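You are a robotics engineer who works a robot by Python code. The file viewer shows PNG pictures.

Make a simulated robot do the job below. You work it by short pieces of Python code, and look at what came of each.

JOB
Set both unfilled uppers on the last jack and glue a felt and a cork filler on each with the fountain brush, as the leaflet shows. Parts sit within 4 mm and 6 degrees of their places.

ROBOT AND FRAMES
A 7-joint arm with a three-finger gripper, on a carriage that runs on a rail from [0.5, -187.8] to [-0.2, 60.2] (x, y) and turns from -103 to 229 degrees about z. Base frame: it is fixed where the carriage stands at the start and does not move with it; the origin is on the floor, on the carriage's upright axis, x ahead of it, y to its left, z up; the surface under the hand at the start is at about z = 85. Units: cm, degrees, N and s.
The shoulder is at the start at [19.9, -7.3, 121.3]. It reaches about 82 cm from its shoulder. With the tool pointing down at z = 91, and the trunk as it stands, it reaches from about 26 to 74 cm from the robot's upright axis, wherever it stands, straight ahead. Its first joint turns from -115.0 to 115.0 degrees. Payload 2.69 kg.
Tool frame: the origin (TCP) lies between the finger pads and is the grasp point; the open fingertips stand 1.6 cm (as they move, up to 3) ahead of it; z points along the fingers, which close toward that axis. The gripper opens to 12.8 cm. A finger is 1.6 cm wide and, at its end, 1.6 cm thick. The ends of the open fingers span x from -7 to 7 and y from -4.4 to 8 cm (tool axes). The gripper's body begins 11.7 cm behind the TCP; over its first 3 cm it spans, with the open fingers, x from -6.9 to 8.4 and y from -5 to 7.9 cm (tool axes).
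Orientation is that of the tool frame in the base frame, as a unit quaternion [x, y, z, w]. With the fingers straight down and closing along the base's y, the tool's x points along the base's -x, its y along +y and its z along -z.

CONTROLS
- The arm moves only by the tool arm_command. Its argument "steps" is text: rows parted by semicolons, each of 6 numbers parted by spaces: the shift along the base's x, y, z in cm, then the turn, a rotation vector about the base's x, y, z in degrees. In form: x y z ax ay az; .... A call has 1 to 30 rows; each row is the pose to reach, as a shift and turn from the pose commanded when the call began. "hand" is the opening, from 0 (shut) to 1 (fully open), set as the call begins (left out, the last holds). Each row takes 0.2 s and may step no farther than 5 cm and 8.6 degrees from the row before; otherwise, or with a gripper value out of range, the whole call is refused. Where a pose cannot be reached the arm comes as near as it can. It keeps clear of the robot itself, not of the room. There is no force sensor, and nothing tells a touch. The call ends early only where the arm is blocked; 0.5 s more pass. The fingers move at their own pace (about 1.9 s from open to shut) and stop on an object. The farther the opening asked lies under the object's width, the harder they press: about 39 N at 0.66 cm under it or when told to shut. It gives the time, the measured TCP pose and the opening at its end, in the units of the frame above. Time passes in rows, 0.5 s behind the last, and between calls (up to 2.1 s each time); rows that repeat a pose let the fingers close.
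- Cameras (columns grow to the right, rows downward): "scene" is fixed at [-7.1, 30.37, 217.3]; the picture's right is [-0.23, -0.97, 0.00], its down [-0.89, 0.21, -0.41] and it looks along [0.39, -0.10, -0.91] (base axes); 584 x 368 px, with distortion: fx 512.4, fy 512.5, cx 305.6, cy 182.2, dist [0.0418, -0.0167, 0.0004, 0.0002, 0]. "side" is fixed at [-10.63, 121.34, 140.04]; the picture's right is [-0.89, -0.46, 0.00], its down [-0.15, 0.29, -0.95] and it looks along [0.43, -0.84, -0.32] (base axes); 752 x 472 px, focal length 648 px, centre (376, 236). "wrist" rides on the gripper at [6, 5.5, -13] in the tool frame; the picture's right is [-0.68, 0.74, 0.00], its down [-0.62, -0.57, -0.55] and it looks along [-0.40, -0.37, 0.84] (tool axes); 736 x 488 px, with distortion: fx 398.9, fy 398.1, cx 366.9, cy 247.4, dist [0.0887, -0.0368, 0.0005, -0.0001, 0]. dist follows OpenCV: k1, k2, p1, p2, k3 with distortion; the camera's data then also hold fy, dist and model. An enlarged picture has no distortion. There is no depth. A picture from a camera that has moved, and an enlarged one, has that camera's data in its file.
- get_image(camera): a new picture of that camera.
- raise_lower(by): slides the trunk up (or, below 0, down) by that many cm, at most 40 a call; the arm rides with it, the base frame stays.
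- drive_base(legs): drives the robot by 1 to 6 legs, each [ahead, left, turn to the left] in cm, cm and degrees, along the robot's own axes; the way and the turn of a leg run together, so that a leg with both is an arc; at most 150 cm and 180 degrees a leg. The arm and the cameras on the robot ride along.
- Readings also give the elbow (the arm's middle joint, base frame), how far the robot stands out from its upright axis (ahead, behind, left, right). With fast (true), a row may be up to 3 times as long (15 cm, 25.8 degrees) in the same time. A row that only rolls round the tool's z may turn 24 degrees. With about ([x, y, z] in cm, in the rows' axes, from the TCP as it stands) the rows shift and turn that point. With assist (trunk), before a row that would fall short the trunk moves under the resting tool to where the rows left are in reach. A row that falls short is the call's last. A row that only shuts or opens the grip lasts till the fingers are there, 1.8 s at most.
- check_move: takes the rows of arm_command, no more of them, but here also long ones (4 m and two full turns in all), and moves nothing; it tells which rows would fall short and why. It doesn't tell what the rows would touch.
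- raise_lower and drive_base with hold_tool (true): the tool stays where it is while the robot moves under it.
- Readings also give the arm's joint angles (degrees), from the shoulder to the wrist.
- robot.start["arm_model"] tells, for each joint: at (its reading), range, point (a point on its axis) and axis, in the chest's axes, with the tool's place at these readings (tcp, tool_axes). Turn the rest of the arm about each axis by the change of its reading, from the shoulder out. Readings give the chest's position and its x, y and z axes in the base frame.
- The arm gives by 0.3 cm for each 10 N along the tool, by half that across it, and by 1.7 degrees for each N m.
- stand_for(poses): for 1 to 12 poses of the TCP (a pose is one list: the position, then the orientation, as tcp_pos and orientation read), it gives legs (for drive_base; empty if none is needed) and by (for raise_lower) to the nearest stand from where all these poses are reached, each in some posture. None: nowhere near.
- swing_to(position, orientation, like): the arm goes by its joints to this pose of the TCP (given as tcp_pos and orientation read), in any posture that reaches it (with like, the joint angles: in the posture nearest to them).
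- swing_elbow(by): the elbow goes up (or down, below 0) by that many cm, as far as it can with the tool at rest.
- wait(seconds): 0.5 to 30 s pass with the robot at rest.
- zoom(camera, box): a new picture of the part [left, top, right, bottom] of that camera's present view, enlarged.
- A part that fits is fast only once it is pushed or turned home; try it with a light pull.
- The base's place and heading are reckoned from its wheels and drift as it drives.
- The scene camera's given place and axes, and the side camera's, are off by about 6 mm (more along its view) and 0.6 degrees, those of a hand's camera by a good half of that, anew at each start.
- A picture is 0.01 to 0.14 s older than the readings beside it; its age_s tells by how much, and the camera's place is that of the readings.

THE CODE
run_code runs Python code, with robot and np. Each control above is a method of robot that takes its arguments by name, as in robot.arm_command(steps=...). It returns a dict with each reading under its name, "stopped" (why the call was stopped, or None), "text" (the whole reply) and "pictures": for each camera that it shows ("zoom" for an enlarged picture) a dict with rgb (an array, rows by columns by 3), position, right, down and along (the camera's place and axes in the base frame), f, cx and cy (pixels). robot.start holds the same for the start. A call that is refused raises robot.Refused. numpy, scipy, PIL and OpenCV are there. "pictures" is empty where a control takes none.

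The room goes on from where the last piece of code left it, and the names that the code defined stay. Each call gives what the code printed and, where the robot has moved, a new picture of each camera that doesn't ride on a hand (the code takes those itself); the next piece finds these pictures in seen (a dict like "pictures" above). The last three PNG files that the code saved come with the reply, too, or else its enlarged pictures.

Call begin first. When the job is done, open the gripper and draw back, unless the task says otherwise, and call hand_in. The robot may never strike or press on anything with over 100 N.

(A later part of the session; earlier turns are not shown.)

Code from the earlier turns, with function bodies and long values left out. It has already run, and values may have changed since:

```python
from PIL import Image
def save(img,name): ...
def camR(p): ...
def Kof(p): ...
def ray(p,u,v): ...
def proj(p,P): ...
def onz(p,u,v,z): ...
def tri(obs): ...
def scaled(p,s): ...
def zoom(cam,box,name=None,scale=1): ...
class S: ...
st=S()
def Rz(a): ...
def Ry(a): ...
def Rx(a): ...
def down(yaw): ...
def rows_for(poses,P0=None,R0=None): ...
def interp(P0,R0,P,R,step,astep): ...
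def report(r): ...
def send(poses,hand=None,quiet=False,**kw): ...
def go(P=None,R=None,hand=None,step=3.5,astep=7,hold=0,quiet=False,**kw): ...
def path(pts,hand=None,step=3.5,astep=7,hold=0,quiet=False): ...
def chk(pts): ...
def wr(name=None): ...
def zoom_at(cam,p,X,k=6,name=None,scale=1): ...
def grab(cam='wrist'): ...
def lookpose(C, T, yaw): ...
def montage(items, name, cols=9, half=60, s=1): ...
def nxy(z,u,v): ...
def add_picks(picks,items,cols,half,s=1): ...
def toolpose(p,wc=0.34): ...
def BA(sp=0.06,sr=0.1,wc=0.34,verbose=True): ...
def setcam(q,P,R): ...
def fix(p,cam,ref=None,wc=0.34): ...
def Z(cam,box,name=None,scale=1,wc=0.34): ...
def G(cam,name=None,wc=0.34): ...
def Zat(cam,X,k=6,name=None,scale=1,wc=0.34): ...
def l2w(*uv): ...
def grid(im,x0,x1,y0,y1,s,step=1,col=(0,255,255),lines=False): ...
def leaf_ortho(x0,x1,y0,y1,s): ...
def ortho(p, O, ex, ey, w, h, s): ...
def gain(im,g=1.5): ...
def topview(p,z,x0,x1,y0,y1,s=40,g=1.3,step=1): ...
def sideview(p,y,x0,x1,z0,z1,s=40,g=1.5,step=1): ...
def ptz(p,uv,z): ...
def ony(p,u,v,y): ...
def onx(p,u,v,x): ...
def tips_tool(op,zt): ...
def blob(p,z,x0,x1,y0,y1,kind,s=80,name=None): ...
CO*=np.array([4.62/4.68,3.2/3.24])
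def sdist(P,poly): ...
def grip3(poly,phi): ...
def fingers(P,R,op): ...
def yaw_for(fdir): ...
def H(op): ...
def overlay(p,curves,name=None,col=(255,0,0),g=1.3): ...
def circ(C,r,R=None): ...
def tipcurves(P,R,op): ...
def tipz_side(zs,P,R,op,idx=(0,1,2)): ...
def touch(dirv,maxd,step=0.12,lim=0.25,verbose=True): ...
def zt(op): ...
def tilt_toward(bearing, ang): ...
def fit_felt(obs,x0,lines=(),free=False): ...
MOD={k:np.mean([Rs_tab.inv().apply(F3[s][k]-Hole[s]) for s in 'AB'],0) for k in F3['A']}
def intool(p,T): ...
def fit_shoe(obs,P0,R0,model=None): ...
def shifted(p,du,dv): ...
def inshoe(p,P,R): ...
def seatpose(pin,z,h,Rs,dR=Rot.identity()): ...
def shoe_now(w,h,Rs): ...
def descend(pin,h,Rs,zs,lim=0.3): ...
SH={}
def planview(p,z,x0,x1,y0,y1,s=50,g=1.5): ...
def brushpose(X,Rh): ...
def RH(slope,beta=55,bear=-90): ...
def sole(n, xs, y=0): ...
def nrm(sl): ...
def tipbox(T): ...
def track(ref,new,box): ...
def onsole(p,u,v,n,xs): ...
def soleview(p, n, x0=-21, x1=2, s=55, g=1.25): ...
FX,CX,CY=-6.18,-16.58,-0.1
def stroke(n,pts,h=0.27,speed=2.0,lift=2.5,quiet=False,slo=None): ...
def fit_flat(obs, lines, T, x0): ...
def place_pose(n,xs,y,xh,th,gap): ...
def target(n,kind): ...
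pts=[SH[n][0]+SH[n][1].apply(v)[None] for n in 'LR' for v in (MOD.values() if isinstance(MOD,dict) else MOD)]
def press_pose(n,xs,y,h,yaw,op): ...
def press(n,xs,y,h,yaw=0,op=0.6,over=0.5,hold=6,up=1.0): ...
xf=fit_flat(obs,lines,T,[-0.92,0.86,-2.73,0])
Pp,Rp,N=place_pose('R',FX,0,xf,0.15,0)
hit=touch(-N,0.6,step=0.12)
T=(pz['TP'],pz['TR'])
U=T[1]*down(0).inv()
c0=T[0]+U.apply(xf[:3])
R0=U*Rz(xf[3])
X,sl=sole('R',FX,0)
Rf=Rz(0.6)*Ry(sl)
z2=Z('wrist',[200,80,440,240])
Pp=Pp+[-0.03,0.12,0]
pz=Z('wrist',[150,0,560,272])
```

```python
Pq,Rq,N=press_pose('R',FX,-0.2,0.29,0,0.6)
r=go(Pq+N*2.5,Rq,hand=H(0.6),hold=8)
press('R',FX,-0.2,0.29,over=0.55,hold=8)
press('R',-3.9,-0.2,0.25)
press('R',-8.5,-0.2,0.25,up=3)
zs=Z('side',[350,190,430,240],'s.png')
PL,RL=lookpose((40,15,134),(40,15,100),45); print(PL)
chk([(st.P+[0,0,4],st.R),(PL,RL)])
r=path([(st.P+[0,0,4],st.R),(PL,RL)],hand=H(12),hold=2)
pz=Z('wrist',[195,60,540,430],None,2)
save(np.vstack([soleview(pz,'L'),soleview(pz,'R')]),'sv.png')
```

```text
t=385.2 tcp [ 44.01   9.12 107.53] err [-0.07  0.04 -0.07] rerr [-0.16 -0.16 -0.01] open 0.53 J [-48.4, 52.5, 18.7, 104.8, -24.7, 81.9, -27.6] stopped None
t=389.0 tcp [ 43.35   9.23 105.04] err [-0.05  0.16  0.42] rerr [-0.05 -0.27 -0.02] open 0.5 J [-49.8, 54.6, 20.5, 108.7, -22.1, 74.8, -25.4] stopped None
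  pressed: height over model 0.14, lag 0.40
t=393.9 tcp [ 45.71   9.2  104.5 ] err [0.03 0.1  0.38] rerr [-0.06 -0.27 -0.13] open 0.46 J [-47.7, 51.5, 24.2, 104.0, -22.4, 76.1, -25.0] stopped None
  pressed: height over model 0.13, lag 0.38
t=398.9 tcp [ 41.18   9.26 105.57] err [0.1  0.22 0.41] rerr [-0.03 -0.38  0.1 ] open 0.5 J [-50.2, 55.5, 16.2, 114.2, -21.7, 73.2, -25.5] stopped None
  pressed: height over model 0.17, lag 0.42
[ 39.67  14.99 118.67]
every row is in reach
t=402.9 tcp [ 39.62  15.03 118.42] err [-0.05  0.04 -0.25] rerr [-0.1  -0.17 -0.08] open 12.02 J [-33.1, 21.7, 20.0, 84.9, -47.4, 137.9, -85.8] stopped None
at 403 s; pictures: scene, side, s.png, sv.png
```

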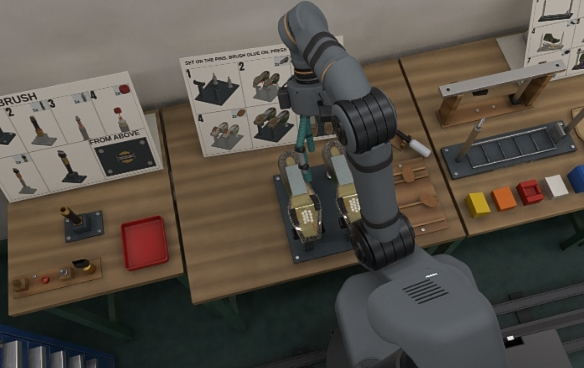

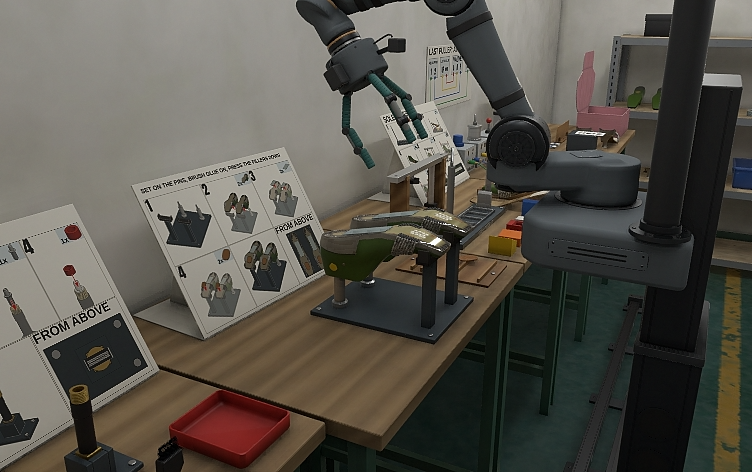

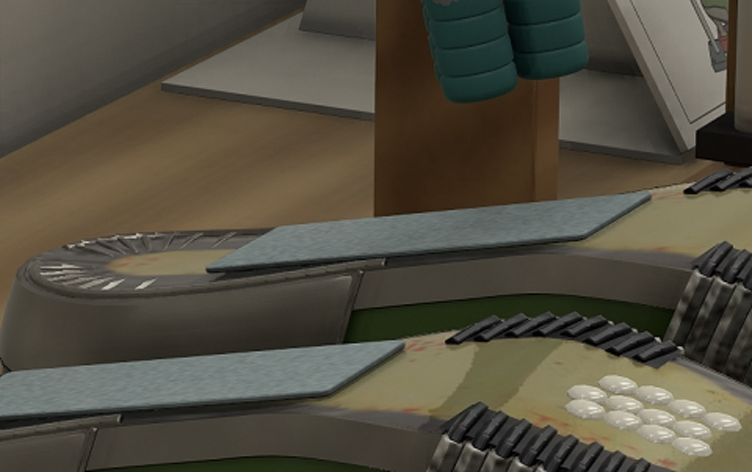

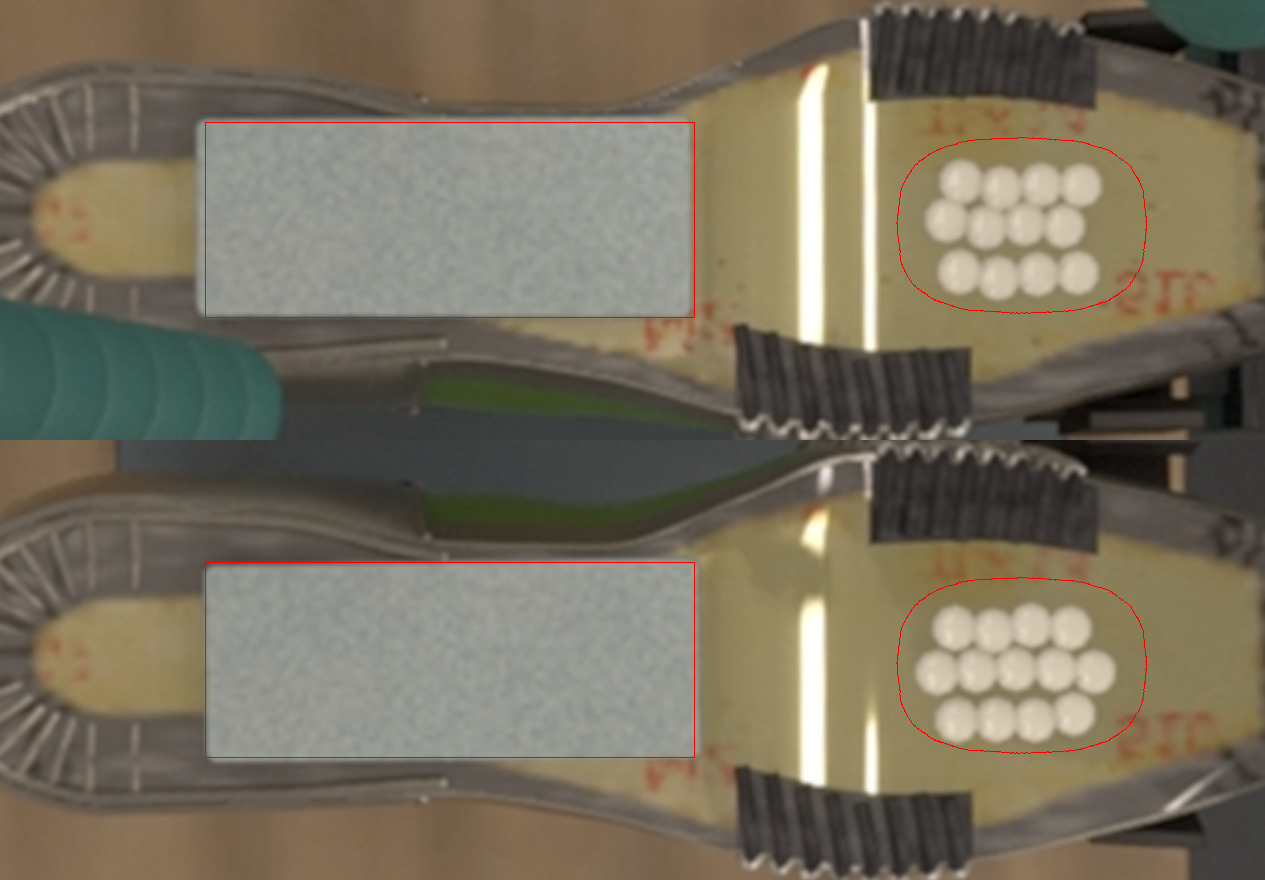

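```python
xc=np.array([0.45,0,-2.75,0])
def cork_pose(n,xc,yaw,gap=0):
    # xc: cork top centre (x,y,z) and long-axis yaw in the frame U = tool*down(yaw)^-1
    X,sl=sole(n,CX,CY); Rf=Rz(0.6)*Ry(sl); N=Rf.apply([0,0,1]); U=Rf*Rz(-xc[3])
    return X+N*(0.25+gap)-U.apply(xc[:3]), U*down(yaw), N
Pk=np.array([43.15,-11,89.7]); Rk=down(-30)
pl=[((43,0,116),down(0)),((43.15,-9,108),Rk),(Pk+[0,0,6],Rk),(Pk+[0,0,2],Rk)]
chk(pl)
r=path(pl,hand=H(5.4),hold=2)
pz=Z('wrist',[230,80,500,300],'wz.png',1)
def corkc(c,yaw,U=None): 
    R=Rz(yaw) if U is None else U*Rz(yaw)
    return np.array(c)+R.apply(np.c_[CO[:,0],CO[:,1],0*CO[:,0]])
overlay(pz,[corkc((43.6,-11,86.95),0)]+tipcurves(Pk,Rk,5.4),'o.png')
for n in 'LR':
    Pp,Rp,N=cork_pose(n,xc,-30); print(n,Pp)
    chk([((43,-10,110),Rk),((38,Pp[1],110),Rp),(Pp+N*3,Rp),(Pp-N*0.5,Rp)])
```

```text
every row is in reach
t=407.2 tcp [ 43.13 -11.    91.64] err [-0.02  0.   -0.06] rerr [ 0.    0.   -0.13] open 5.4 J [-37.3, 77.0, 36.7, 121.1, -6.4, 25.8, -16.2] stopped None
L [ 31.39  20.78 105.97]
every row is in reach
R [ 31.44   9.04 105.97]
every row is in reach
at 407 s; pictures: scene, side, wz.png, o.png
```

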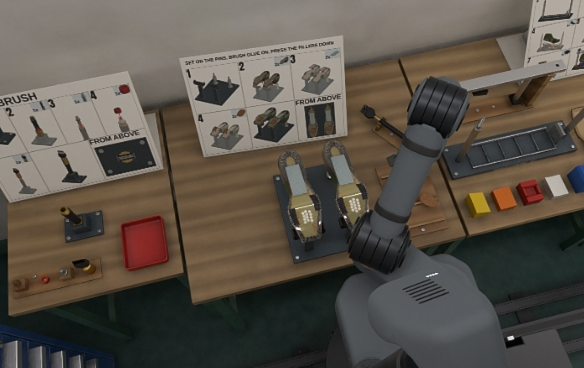

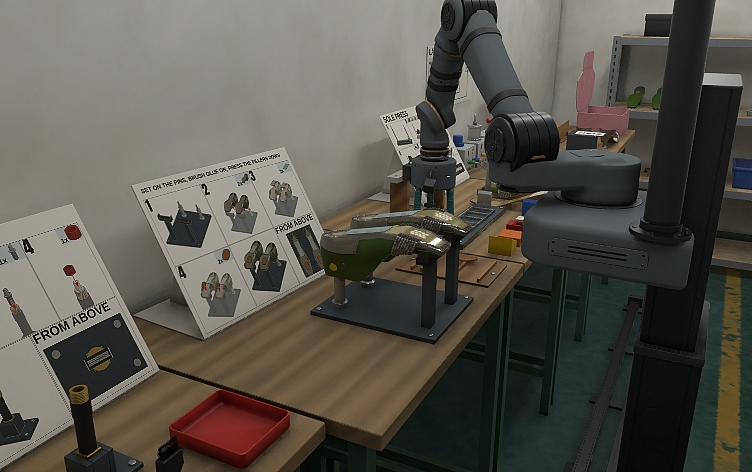

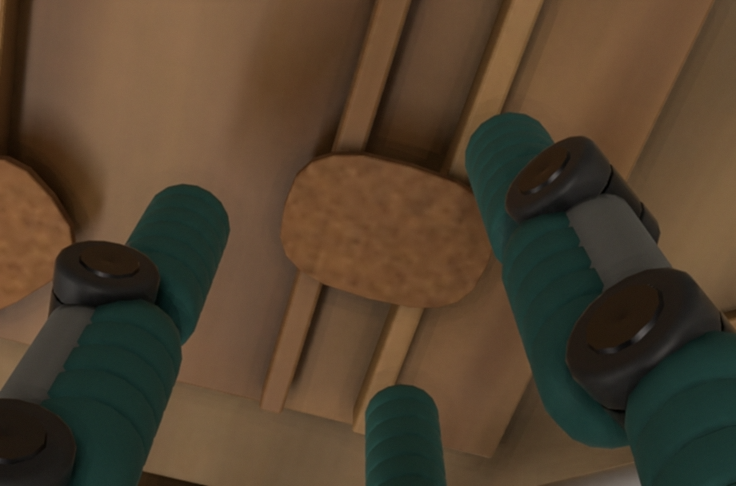

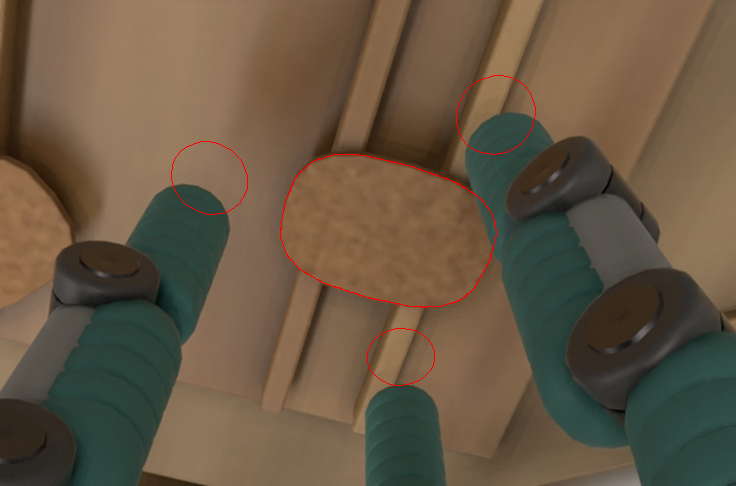

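```python
r=go(Pk+[0,0,0.5],step=0.6); r=go(Pk+[0,0,0.07],step=0.15,hold=2)
r=go(hand=H(4.3),hold=3)
r=go(hand=H(3.5),hold=4)
pz0=Z('wrist',[230,80,500,300],'wz0.png',1)
r=go(Pk+[0,0,1.5],step=0.4); r=go(Pk+[0,0,6],step=1.5,hold=1)
pz=Z('wrist',[230,80,500,300],'wz.png',1)
T=(pz['TP'],pz['TR']); U=T[1]*down(-30).inv()
overlay(pz,[corkc(T[0]+U.apply(xc[:3]),xc[3],U)]+tipcurves(T[0],T[1],r['opening']),'o.png')
```

```text
t=408.1 tcp [ 43.14 -10.94  90.07] err [-0.01  0.06 -0.13] rerr [-0.03 -0.11 -0.02] open 5.4 J [-37.6, 77.4, 39.5, 120.9, -5.7, 22.7, -15.5] stopped None
t=409.2 tcp [ 43.16 -10.89  89.63] err [ 0.01  0.11 -0.14] rerr [ 0.    0.   -0.13] open 5.4 J [-37.7, 77.5, 40.3, 120.8, -5.4, 21.8, -15.4] stopped None
t=410.6 tcp [ 43.16 -10.89  89.63] err [ 0.01  0.11 -0.14] rerr [ 0.11 -0.03 -0.02] open 4.29 J [-37.7, 77.5, 40.3, 120.8, -5.4, 21.8, -15.4] stopped None
t=412.2 tcp [ 43.16 -10.9   89.63] err [ 0.01  0.1  -0.14] rerr [ 0.    0.   -0.27] open 3.8 J [-37.7, 77.5, 40.3, 120.8, -5.4, 21.8, -15.4] stopped None
t=413.3 tcp [ 43.04 -10.9   91.08] err [-0.11  0.1  -0.12] rerr [ 0.    0.   -0.27] open 3.8 J [-37.4, 77.0, 37.6, 121.3, -6.1, 24.4, -15.8] stopped None
t=414.4 tcp [ 43.21 -10.98  95.49] err [ 0.06  0.02 -0.21] rerr [-0.03 -0.11 -0.02] open 3.8 J [-35.6, 75.1, 29.5, 121.6, -8.5, 33.5, -18.1] stopped None
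at 414 s; pictures: scene, side, wz0.png, wz.png, o.png
```

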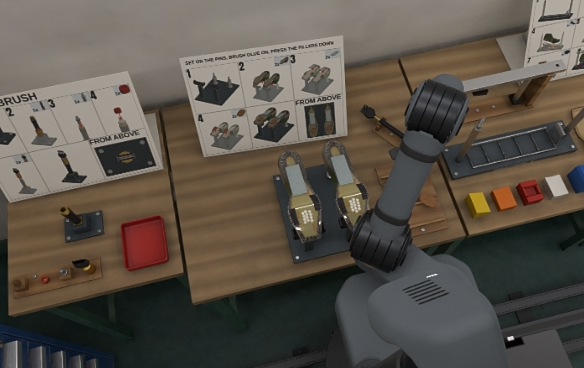

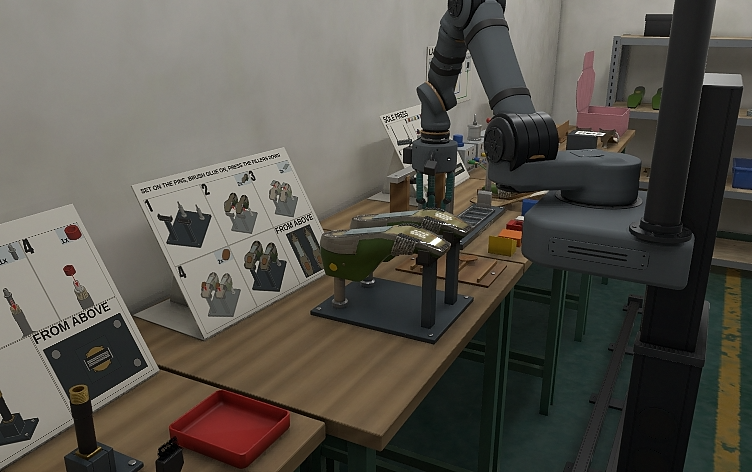

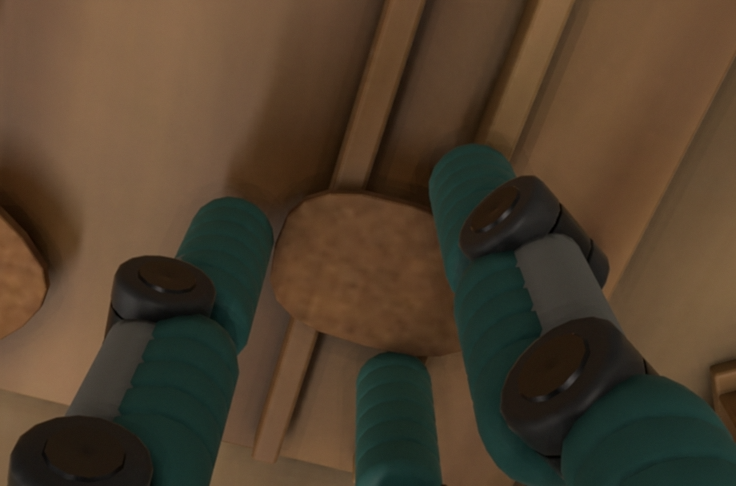

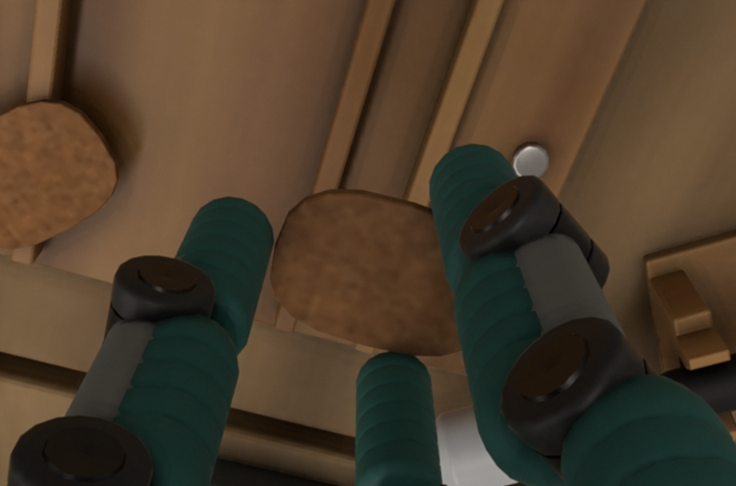

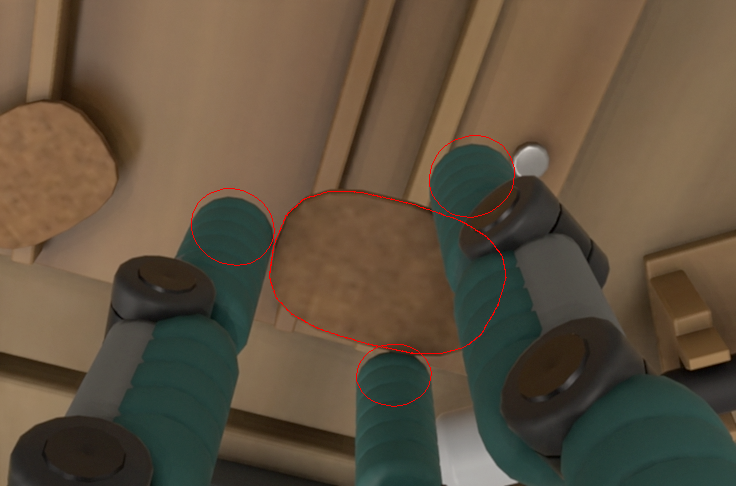

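```python
xc=np.array([0.47,0.02,-2.75,0])
Pp,Rp,N=cork_pose('L',xc,-30); print(Pp)
pl=[((43,-10,110.5),Rk),((38,18,110.5),Rk),((33,20.8,110.5),Rp),(Pp+N*3,Rp),(Pp+N*1.2,Rp)]
chk(pl)
r=path(pl,step=3,astep=5,hold=2)
pz=Z('wrist',[200,50,530,310])
T=(pz['TP'],pz['TR']); U=T[1]*down(-30).inv()
overlay(pz,pts+[target('L','felt'),target('L','cork'),corkc(T[0]+U.apply(xc[:3]),xc[3],U)],'o.png')
zs=Z('side',[380,205,460,255],'s.png')
```

```text
[ 31.37  20.76 105.97]
every row is in reach
t=419.1 tcp [ 31.05  20.72 106.94] err [-0.1  -0.04 -0.21] rerr [-0.07 -0.09  0.06] open 3.8 J [-90.4, 76.5, -4.8, 137.5, -15.1, 43.0, 35.1] stopped None
at 419 s; pictures: scene, side, o.png, s.png
```

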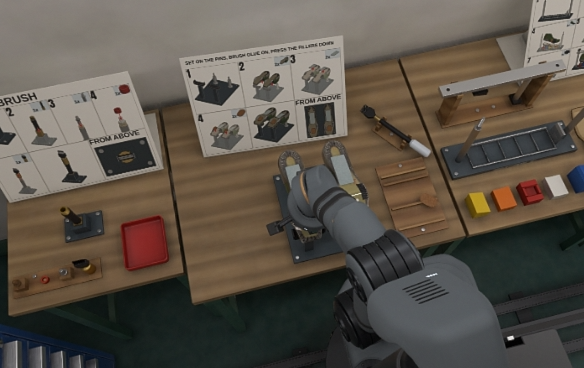

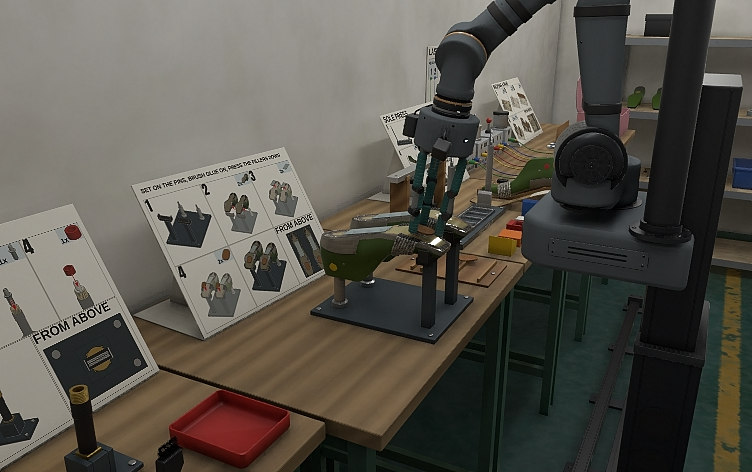

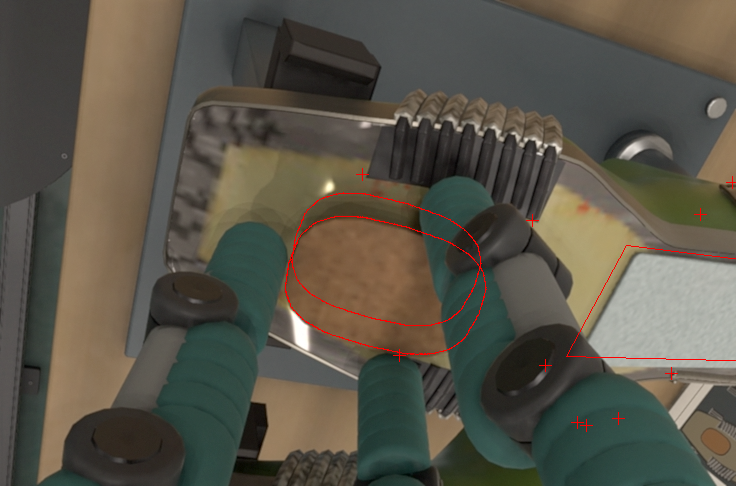

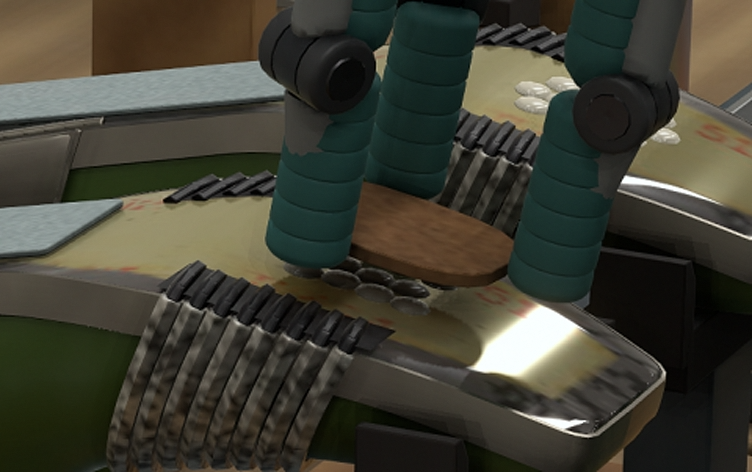

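```python
def rel(n,pz,xc,yaw):
    T=(pz['TP'],pz['TR']); U=T[1]*down(yaw).inv(); c0=T[0]+U.apply(xc[:3]); X,sl=sole(n,CX,CY); Rf=Rz(0.6)*Ry(sl)
    print('cork rel target',Rf.inv().apply(c0-X),(Rf.inv()*U*Rz(xc[3])).as_rotvec(degrees=True))
rel('L',pz,xc,-30)
Pp=Pp+(Rz(0.6)*Ry(-10.6)).apply([0.12,0,0])
r=go(Pp+N*0.7,step=0.3,hold=1)
hit=touch(-N,0.8,step=0.12)
print(hit,(st.P-Pp)@N)
pz=Z('wrist',[200,50,530,310]); rel('L',pz,xc,-30)
T=(pz['TP'],pz['TR']); U=T[1]*down(-30).inv()
overlay(pz,pts+[target('L','felt'),target('L','cork')],'o.png')
zs=Z('side',[380,205,460,255],'s.png')
```

```text
cork rel target [-0.03 -0.05  1.33] [ 0.02 -0.06  0.05]
t=419.9 tcp [ 31.46  20.9  106.56] err [ 0.1   0.14 -0.12] rerr [ 0.15 -0.15  0.08] open 3.8 J [-90.2, 76.2, -3.7, 137.7, -14.9, 41.4, 35.8] stopped None
cmd [ 31.38  20.76 106.56] read [ 31.39  20.88 106.42] lag -0.14 moved 0.16 [-0.05  0.02  0.07] 3.8
cmd [ 31.4   20.76 106.44] read [ 31.32  20.79 106.27] lag -0.15 moved 0.19 [-0.05  0.02  0.07] 3.8
cmd [ 31.43  20.76 106.32] read [ 31.42  20.81 106.33] lag 0.01 moved 0.12 [-0.05  0.02  0.07] 3.8
cmd [ 31.45  20.76 106.21] read [ 31.42  20.81 106.32] lag 0.12 moved 0.01 [-0.05  0.02  0.07] 3.8
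True 0.21999999999999503
cork rel target [ 0.13 -0.01  0.52] [-0.01 -0.03  0.03]
at 422 s; pictures: scene, side, o.png, s.png
```

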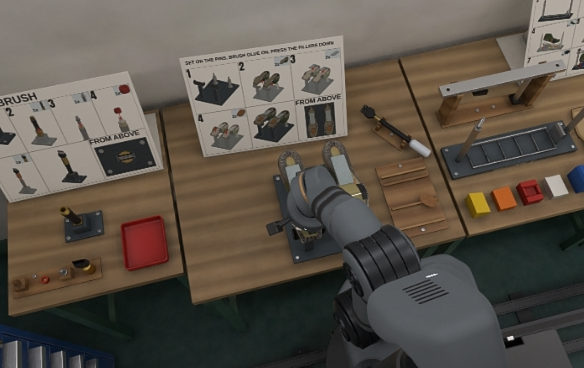

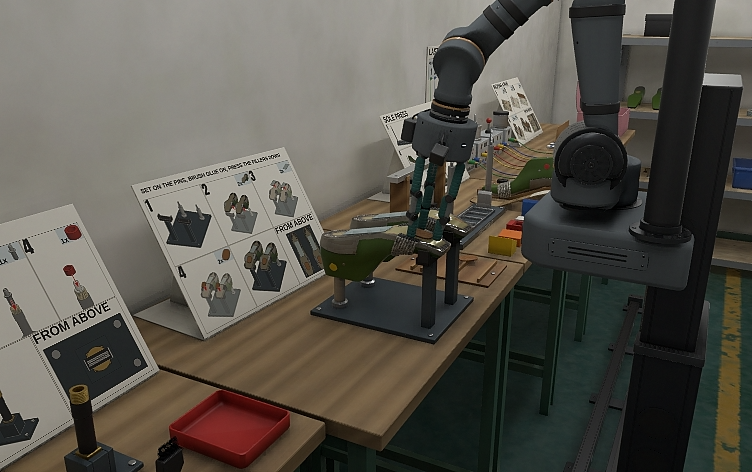

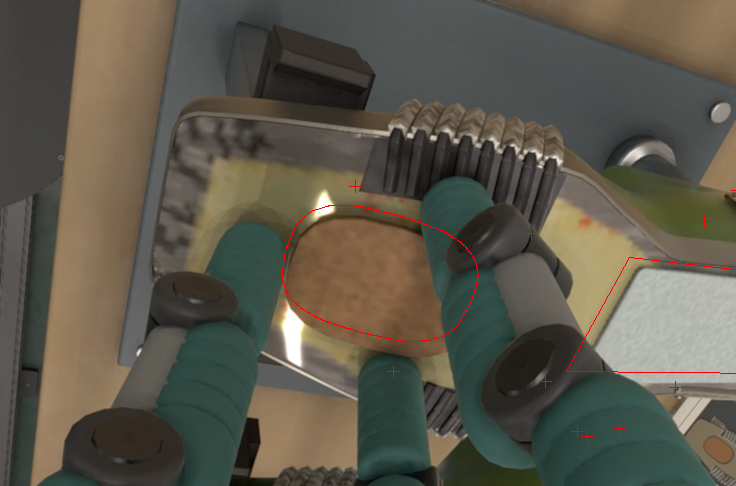

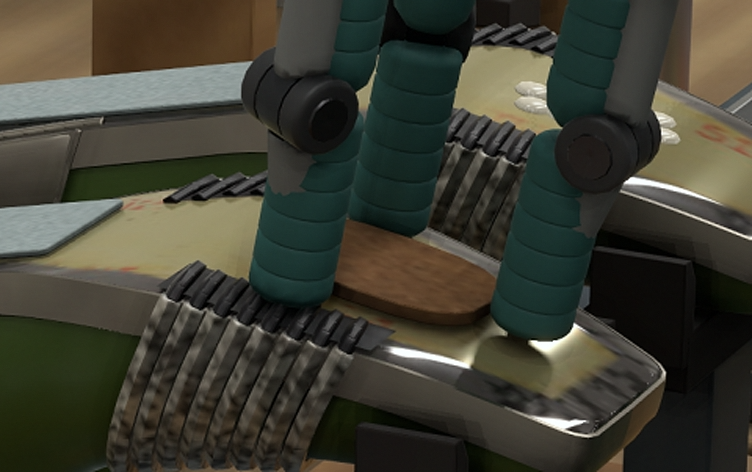

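```python
r=go(st.P+N*0.17,hold=1); r=go(hand=H(4.7),hold=3)
r=go(Pp+N*3,step=0.8,hold=1)
pz=Z('wrist',[200,50,530,310])
overlay(pz,pts+[target('L','felt'),target('L','cork')+N*0.3],'o.png')
zs=Z('side',[380,205,460,255],'s.png')
```

```text
t=422.1 tcp [ 31.43  20.8  106.33] err [ 0.01  0.04 -0.04] rerr [0.2  0.07 0.09] open 3.8 J [-90.1, 76.2, -3.3, 138.1, -14.6, 40.5, 35.9] stopped None
t=423.3 tcp [ 31.44  20.82 106.34] err [ 0.02  0.06 -0.03] rerr [ 0.07 -0.01  0.08] open 4.73 J [-90.0, 76.2, -3.4, 138.0, -14.7, 40.8, 35.8] stopped None
t=424.5 tcp [ 30.88  20.86 108.82] err [-0.06  0.1  -0.12] rerr [-0.03  0.02 -0.04] open 4.73 J [-89.9, 75.7, -7.7, 135.1, -16.5, 49.2, 33.2] stopped None
at 425 s; pictures: scene, side, o.png, s.png
```

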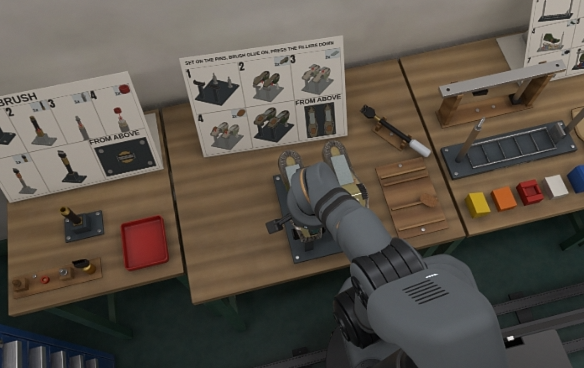

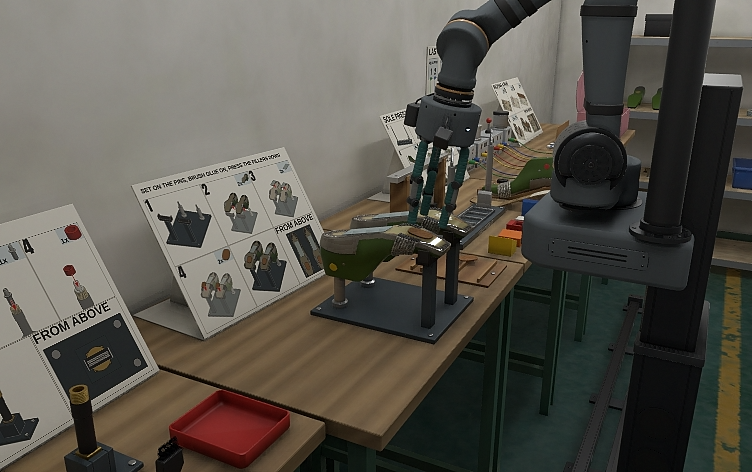

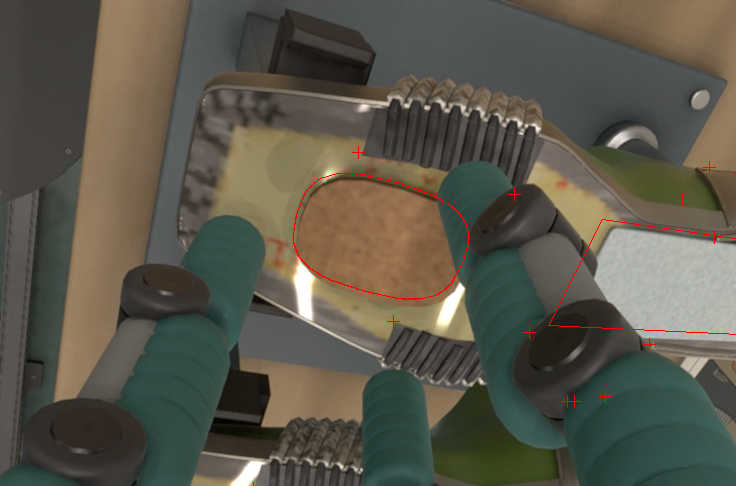

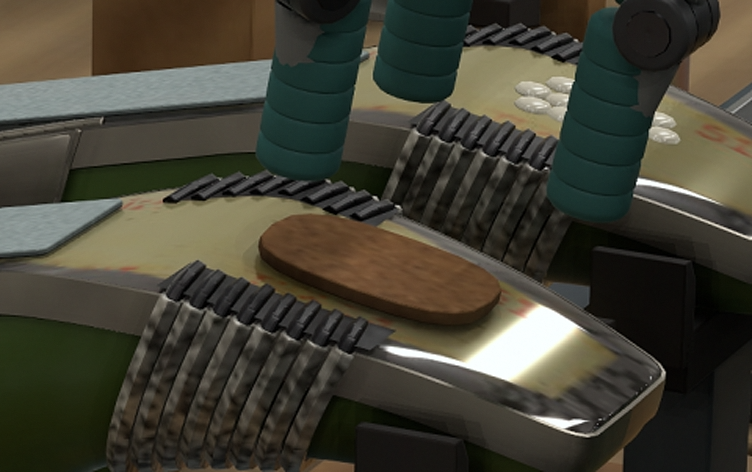

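```python
Pq,Rq,N=press_pose('L',CX+0.25,CY,0.5,-30,0.6)
r=go(Pq+N*2.5,Rq,hand=H(0.6),hold=7)
r=go(Pq+N*0.4,step=0.8,hold=1)
hit=touch(-N,0.9,step=0.12); d0=(st.P-Pq)@N; print(hit,d0)
Pc=np.array(st.last['tcp_pos']); hc=(Pc-Pq)@N; print('contact height',hc+0.5)
r=go(Pq+N*(hc-0.5),step=0.15,hold=9)
zs=Z('side',[380,205,460,255],'s.png')
r=go(Pq+N*3,step=0.6,hold=1)
zs=Z('side',[380,205,460,255],'s2.png')
```

```text
t=426.2 tcp [ 31.34  20.95 108.69] err [-0.24  0.17 -0.12] rerr [-0.03  0.02 -0.04] open 0.65 J [-89.4, 75.2, -6.5, 134.5, -16.4, 48.7, 33.3] stopped None
t=427.2 tcp [ 31.86  20.88 106.61] err [-0.1   0.09 -0.14] rerr [0.09 0.1  0.08] open 0.65 J [-89.1, 75.0, -3.3, 136.9, -14.9, 42.0, 35.6] stopped None
cmd [ 31.98  20.79 106.63] read [ 31.79  20.83 106.61] lag 0.02 moved 0.09 [-0.07 -0.09  0.06] 0.65
cmd [ 32.01  20.79 106.51] read [ 31.84  20.85 106.36] lag -0.12 moved 0.26 [ 0.04 -0.12  0.07] 0.65
cmd [ 32.03  20.79 106.39] read [ 31.97  20.84 106.38] lag -0.00 moved 0.13 [ 0.08 -0.01 -0.03] 0.65
cmd [ 32.05  20.79 106.27] read [ 31.98  20.84 106.38] lag 0.12 moved 0.01 [ 0.15 -0.15  0.08] 0.65
True -0.0799999999999997
contact height 0.5373868580707767
t=431.2 tcp [ 31.97  20.83 106.35] err [-0.15  0.04  0.45] rerr [ 0.02 -0.23 -0.04] open 0.61 J [-88.9, 75.1, -2.7, 137.4, -14.6, 40.5, 36.1] stopped None
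t=432.8 tcp [ 31.54  20.78 109.18] err [ 0.06 -0.   -0.12] rerr [ 0.08 -0.01 -0.03] open 0.64 J [-88.5, 74.4, -7.7, 134.1, -16.7, 50.4, 32.6] stopped None
at 433 s; pictures: scene, side, s.png, s2.png
```

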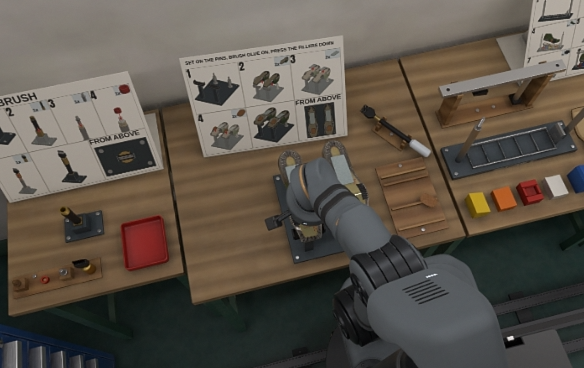

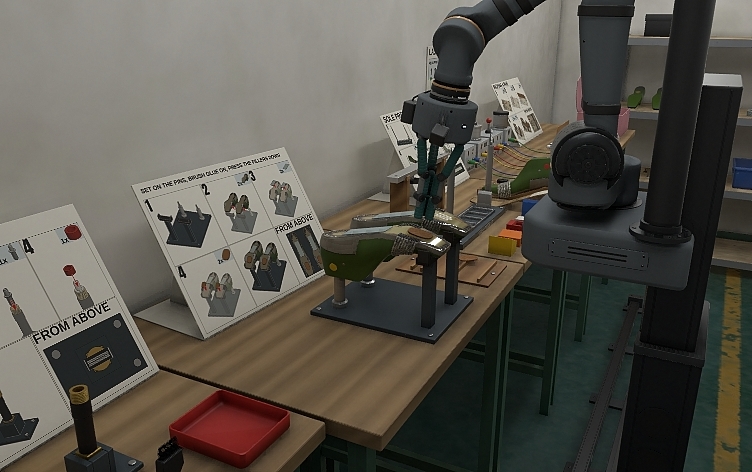

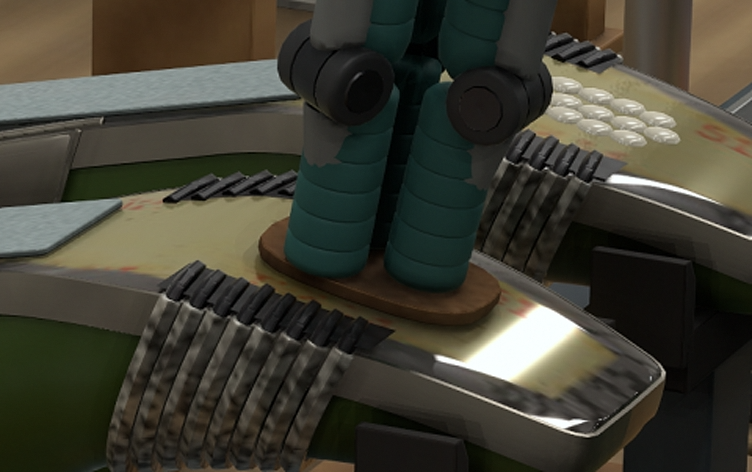

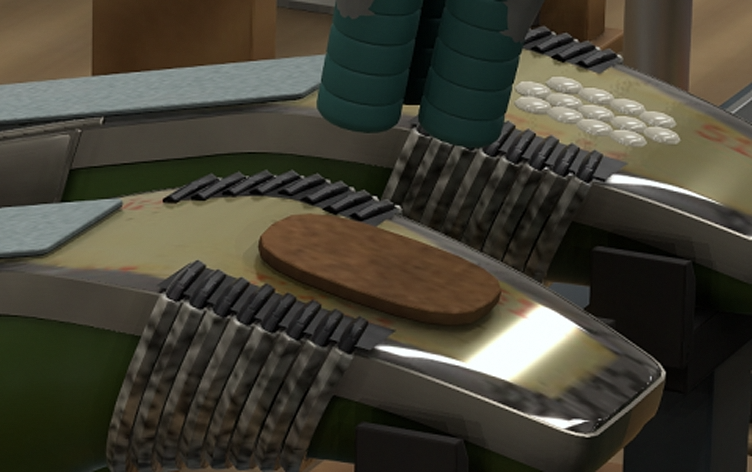

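```python
c2=np.array([35.0,-13.9,86.95]); a2=45
Rk=Rz(a2)*down(-30); Pk=np.array([*(c2-Rz(a2).apply([0.45,0,0]))[:2],89.72])
pl=[((34,20,111),down(-30)),((42,10,111),down(-15)),((42,-11,110),Rk),((41,-14,97),Rk),(Pk+[0,0,4],Rk),(Pk+[0,0,2],Rk)]
chk(pl+[(Pk,Rk)])
r=path(pl,hand=H(5.4),hold=2)
pz=Z('wrist',[230,80,500,300],'wz.png',1)
overlay(pz,[corkc(c2,a2)]+tipcurves(Pk,Rk,5.4),'o.png')
```

```text
every row is in reach
t=437.6 tcp [ 34.53 -14.25  91.66] err [-0.15 -0.03 -0.06] rerr [-0.11 -0.01  0.06] open 5.37 J [-43.2, 98.6, 34.7, 126.0, -5.9, 22.3, -75.8] stopped None
at 438 s; pictures: scene, side, wz.png, o.png
```

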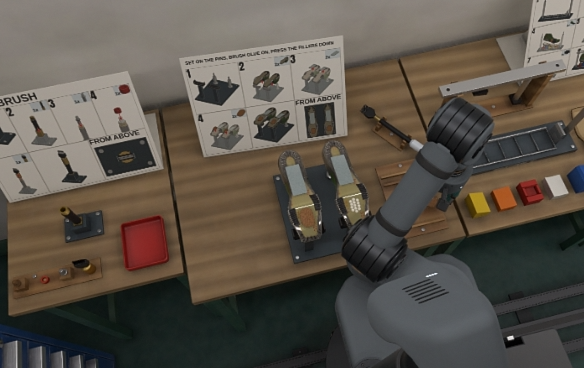

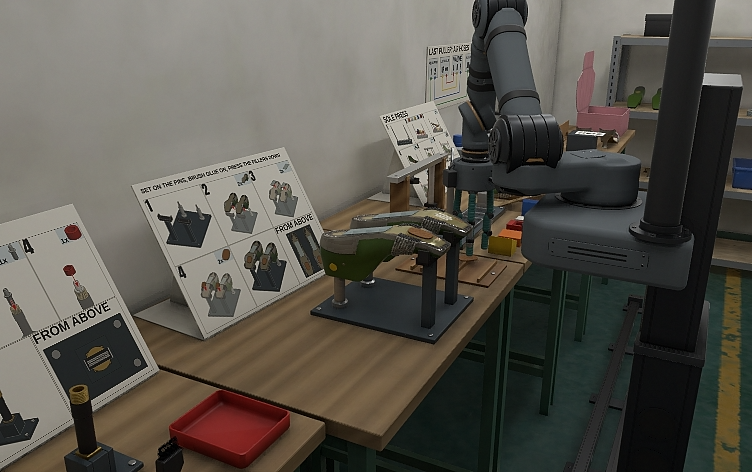

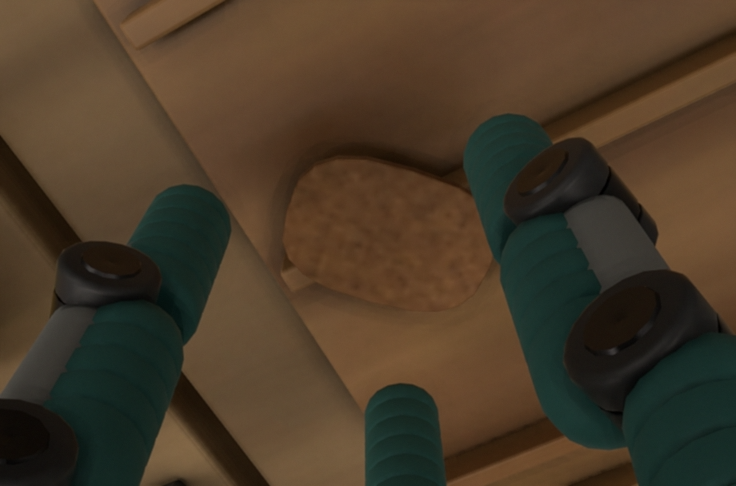

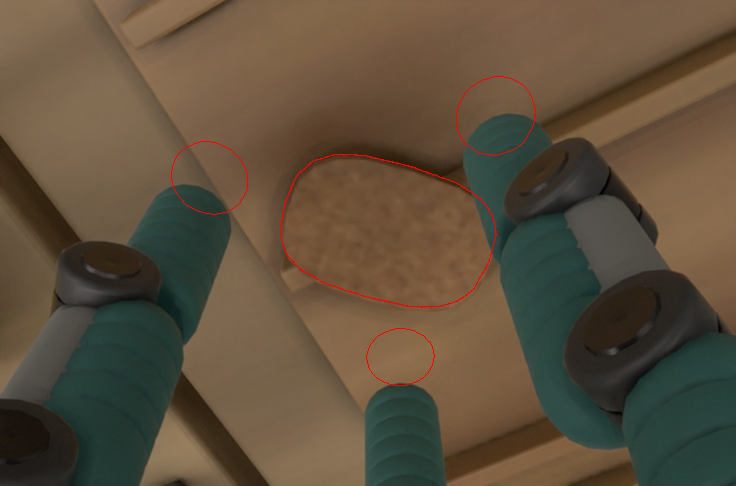

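```python
pz=Z('wrist',[310,118,440,204])
Image.fromarray(gain(pz['rgb'],1.7)).save('wz.png')
overlay(pz,[corkc(c2,a2)],'o.png',g=1.7)
```

```text
at 438 s; pictures: wz.png, o.png
```

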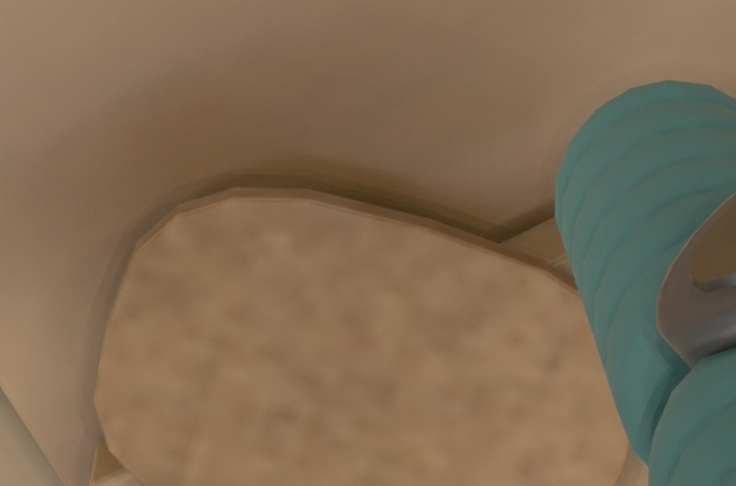

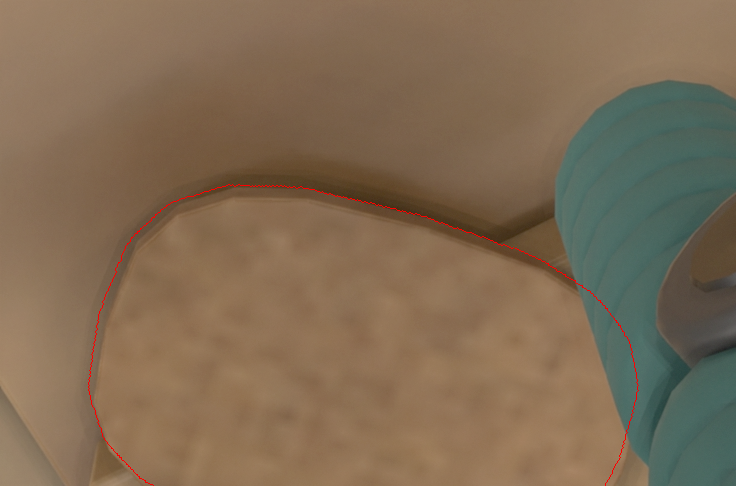

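```python
Pk=Pk+Rz(a2).apply([0.04,-0.07,0])
r=go(Pk+[0,0,0.5],step=0.6); r=go(Pk+[0,0,0.02],step=0.15,hold=2)
r=go(hand=H(4.3),hold=3)
pz0=Z('wrist',[230,80,500,300],'wz00.png',1)
r=go(hand=H(3.5),hold=4)
pz0=Z('wrist',[230,80,500,300],'wz0.png',1)
r=go(Pk+[0,0,1.2],step=0.4,hold=1)
pz=Z('wrist',[230,80,500,300])
T=(pz['TP'],pz['TR']); U=T[1]*down(-30).inv()
overlay(pz,[corkc(T[0]+U.apply(xc[:3]),xc[3],U)]+tipcurves(T[0],T[1],r['opening']),'o.png',g=1.6)
```

```text
t=438.5 tcp [ 34.7  -14.11  90.13] err [-0.06  0.13 -0.09] rerr [-0.13  0.1   0.17] open 5.37 J [-43.5, 98.7, 37.8, 125.6, -5.2, 19.2, -74.7] stopped None
t=439.8 tcp [ 34.68 -14.17  89.62] err [-0.08  0.07 -0.12] rerr [-0.13  0.1   0.06] open 5.37 J [-43.7, 98.8, 38.8, 125.5, -4.9, 18.2, -74.4] stopped None
t=441.0 tcp [ 34.68 -14.17  89.62] err [-0.08  0.07 -0.12] rerr [-0.13  0.1   0.06] open 4.24 J [-43.7, 98.8, 38.7, 125.5, -4.9, 18.2, -74.4] stopped None
t=442.6 tcp [ 34.68 -14.17  89.62] err [-0.08  0.07 -0.12] rerr [-0.13  0.1   0.06] open 3.8 J [-43.7, 98.8, 38.7, 125.5, -4.9, 18.2, -74.4] stopped None
t=443.5 tcp [ 34.77 -14.19  90.88] err [ 0.01  0.05 -0.04] rerr [-0.13  0.1   0.06] open 3.8 J [-43.2, 98.4, 36.3, 125.9, -5.5, 20.5, -75.1] stopped None
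at 444 s; pictures: scene, side, wz00.png, wz0.png, o.png
```

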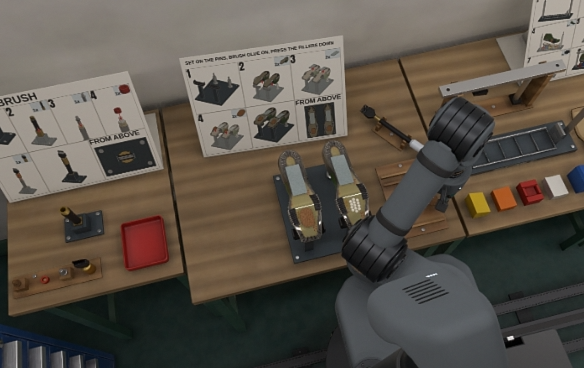

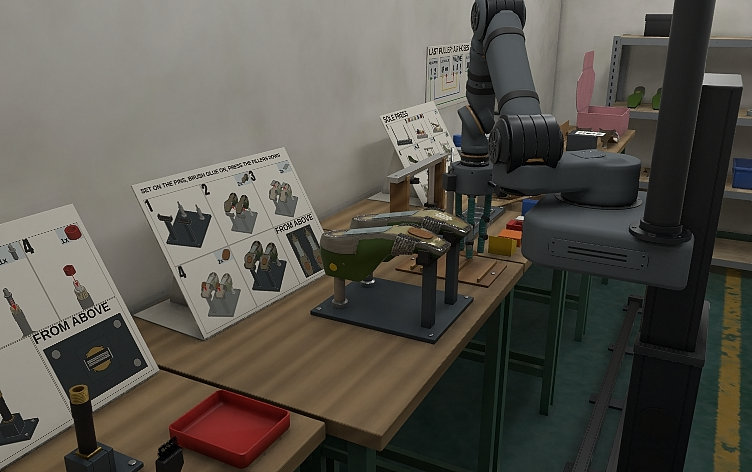

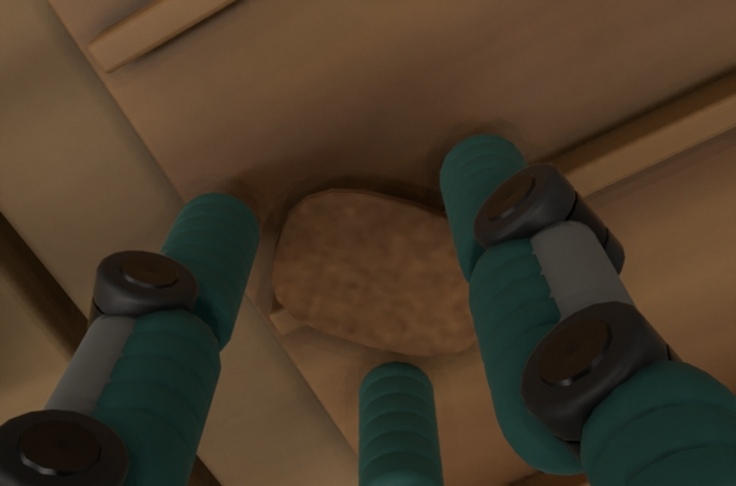

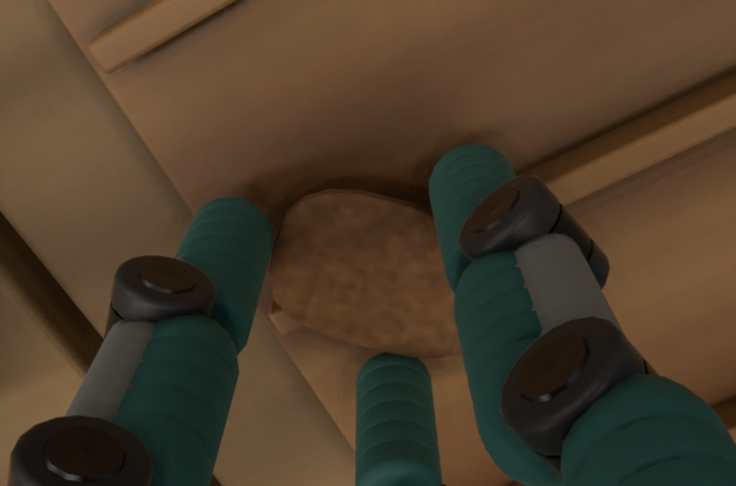

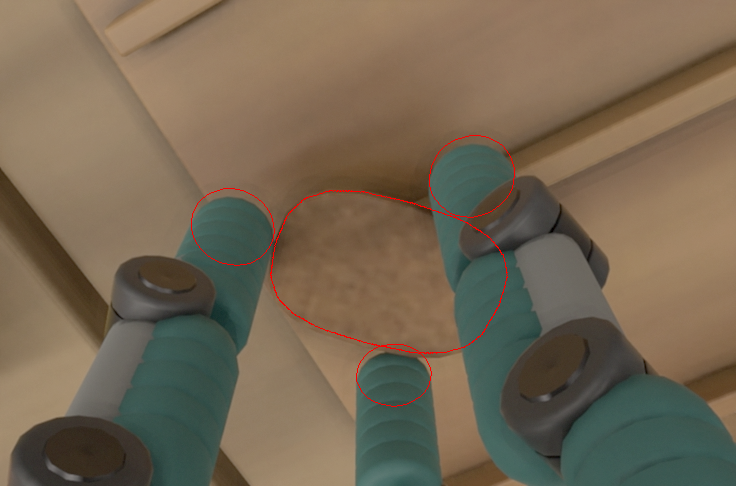

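```python
xc=np.array([0.47,-0.02,-2.75,-1.3])
Pp,Rp,N=cork_pose('R',xc,-30); print(Pp)
pl=[(Pk+[0.5,0,4],Rk),((41,-13,98),Rk),((42,-9,110.5),down(-15)),((39,9,110.5),down(-30)),((33,9,110.5),Rp),(Pp+N*3,Rp),(Pp+N*1.3,Rp)]
chk(pl+[(Pp-N*0.5,Rp)])
r=path(pl,step=3,astep=5,hold=2)
pz=Z('wrist',[200,50,530,310]); rel('R',pz,xc,-30)
T=(pz['TP'],pz['TR']); U=T[1]*down(-30).inv()
overlay(pz,pts+[target('R','felt'),target('R','cork'),corkc(T[0]+U.apply(xc[:3]),xc[3],U)],'o.png')
zs=Z('side',[400,190,480,240],'s.png')
```

```text
[ 31.42   9.05 105.97]
every row is in reach
t=448.6 tcp [ 31.37   9.03 107.  ] err [ 0.18 -0.02 -0.25] rerr [0.33 0.08 0.  ] open 3.8 J [-87.8, 107.0, -5.1, 137.0, -5.6, 44.6, -7.0] stopped None
cork rel target [ 0.08 -0.01  1.41] [ 0.19  0.11 -0.05]
at 449 s; pictures: scene, side, o.png, s.png
```

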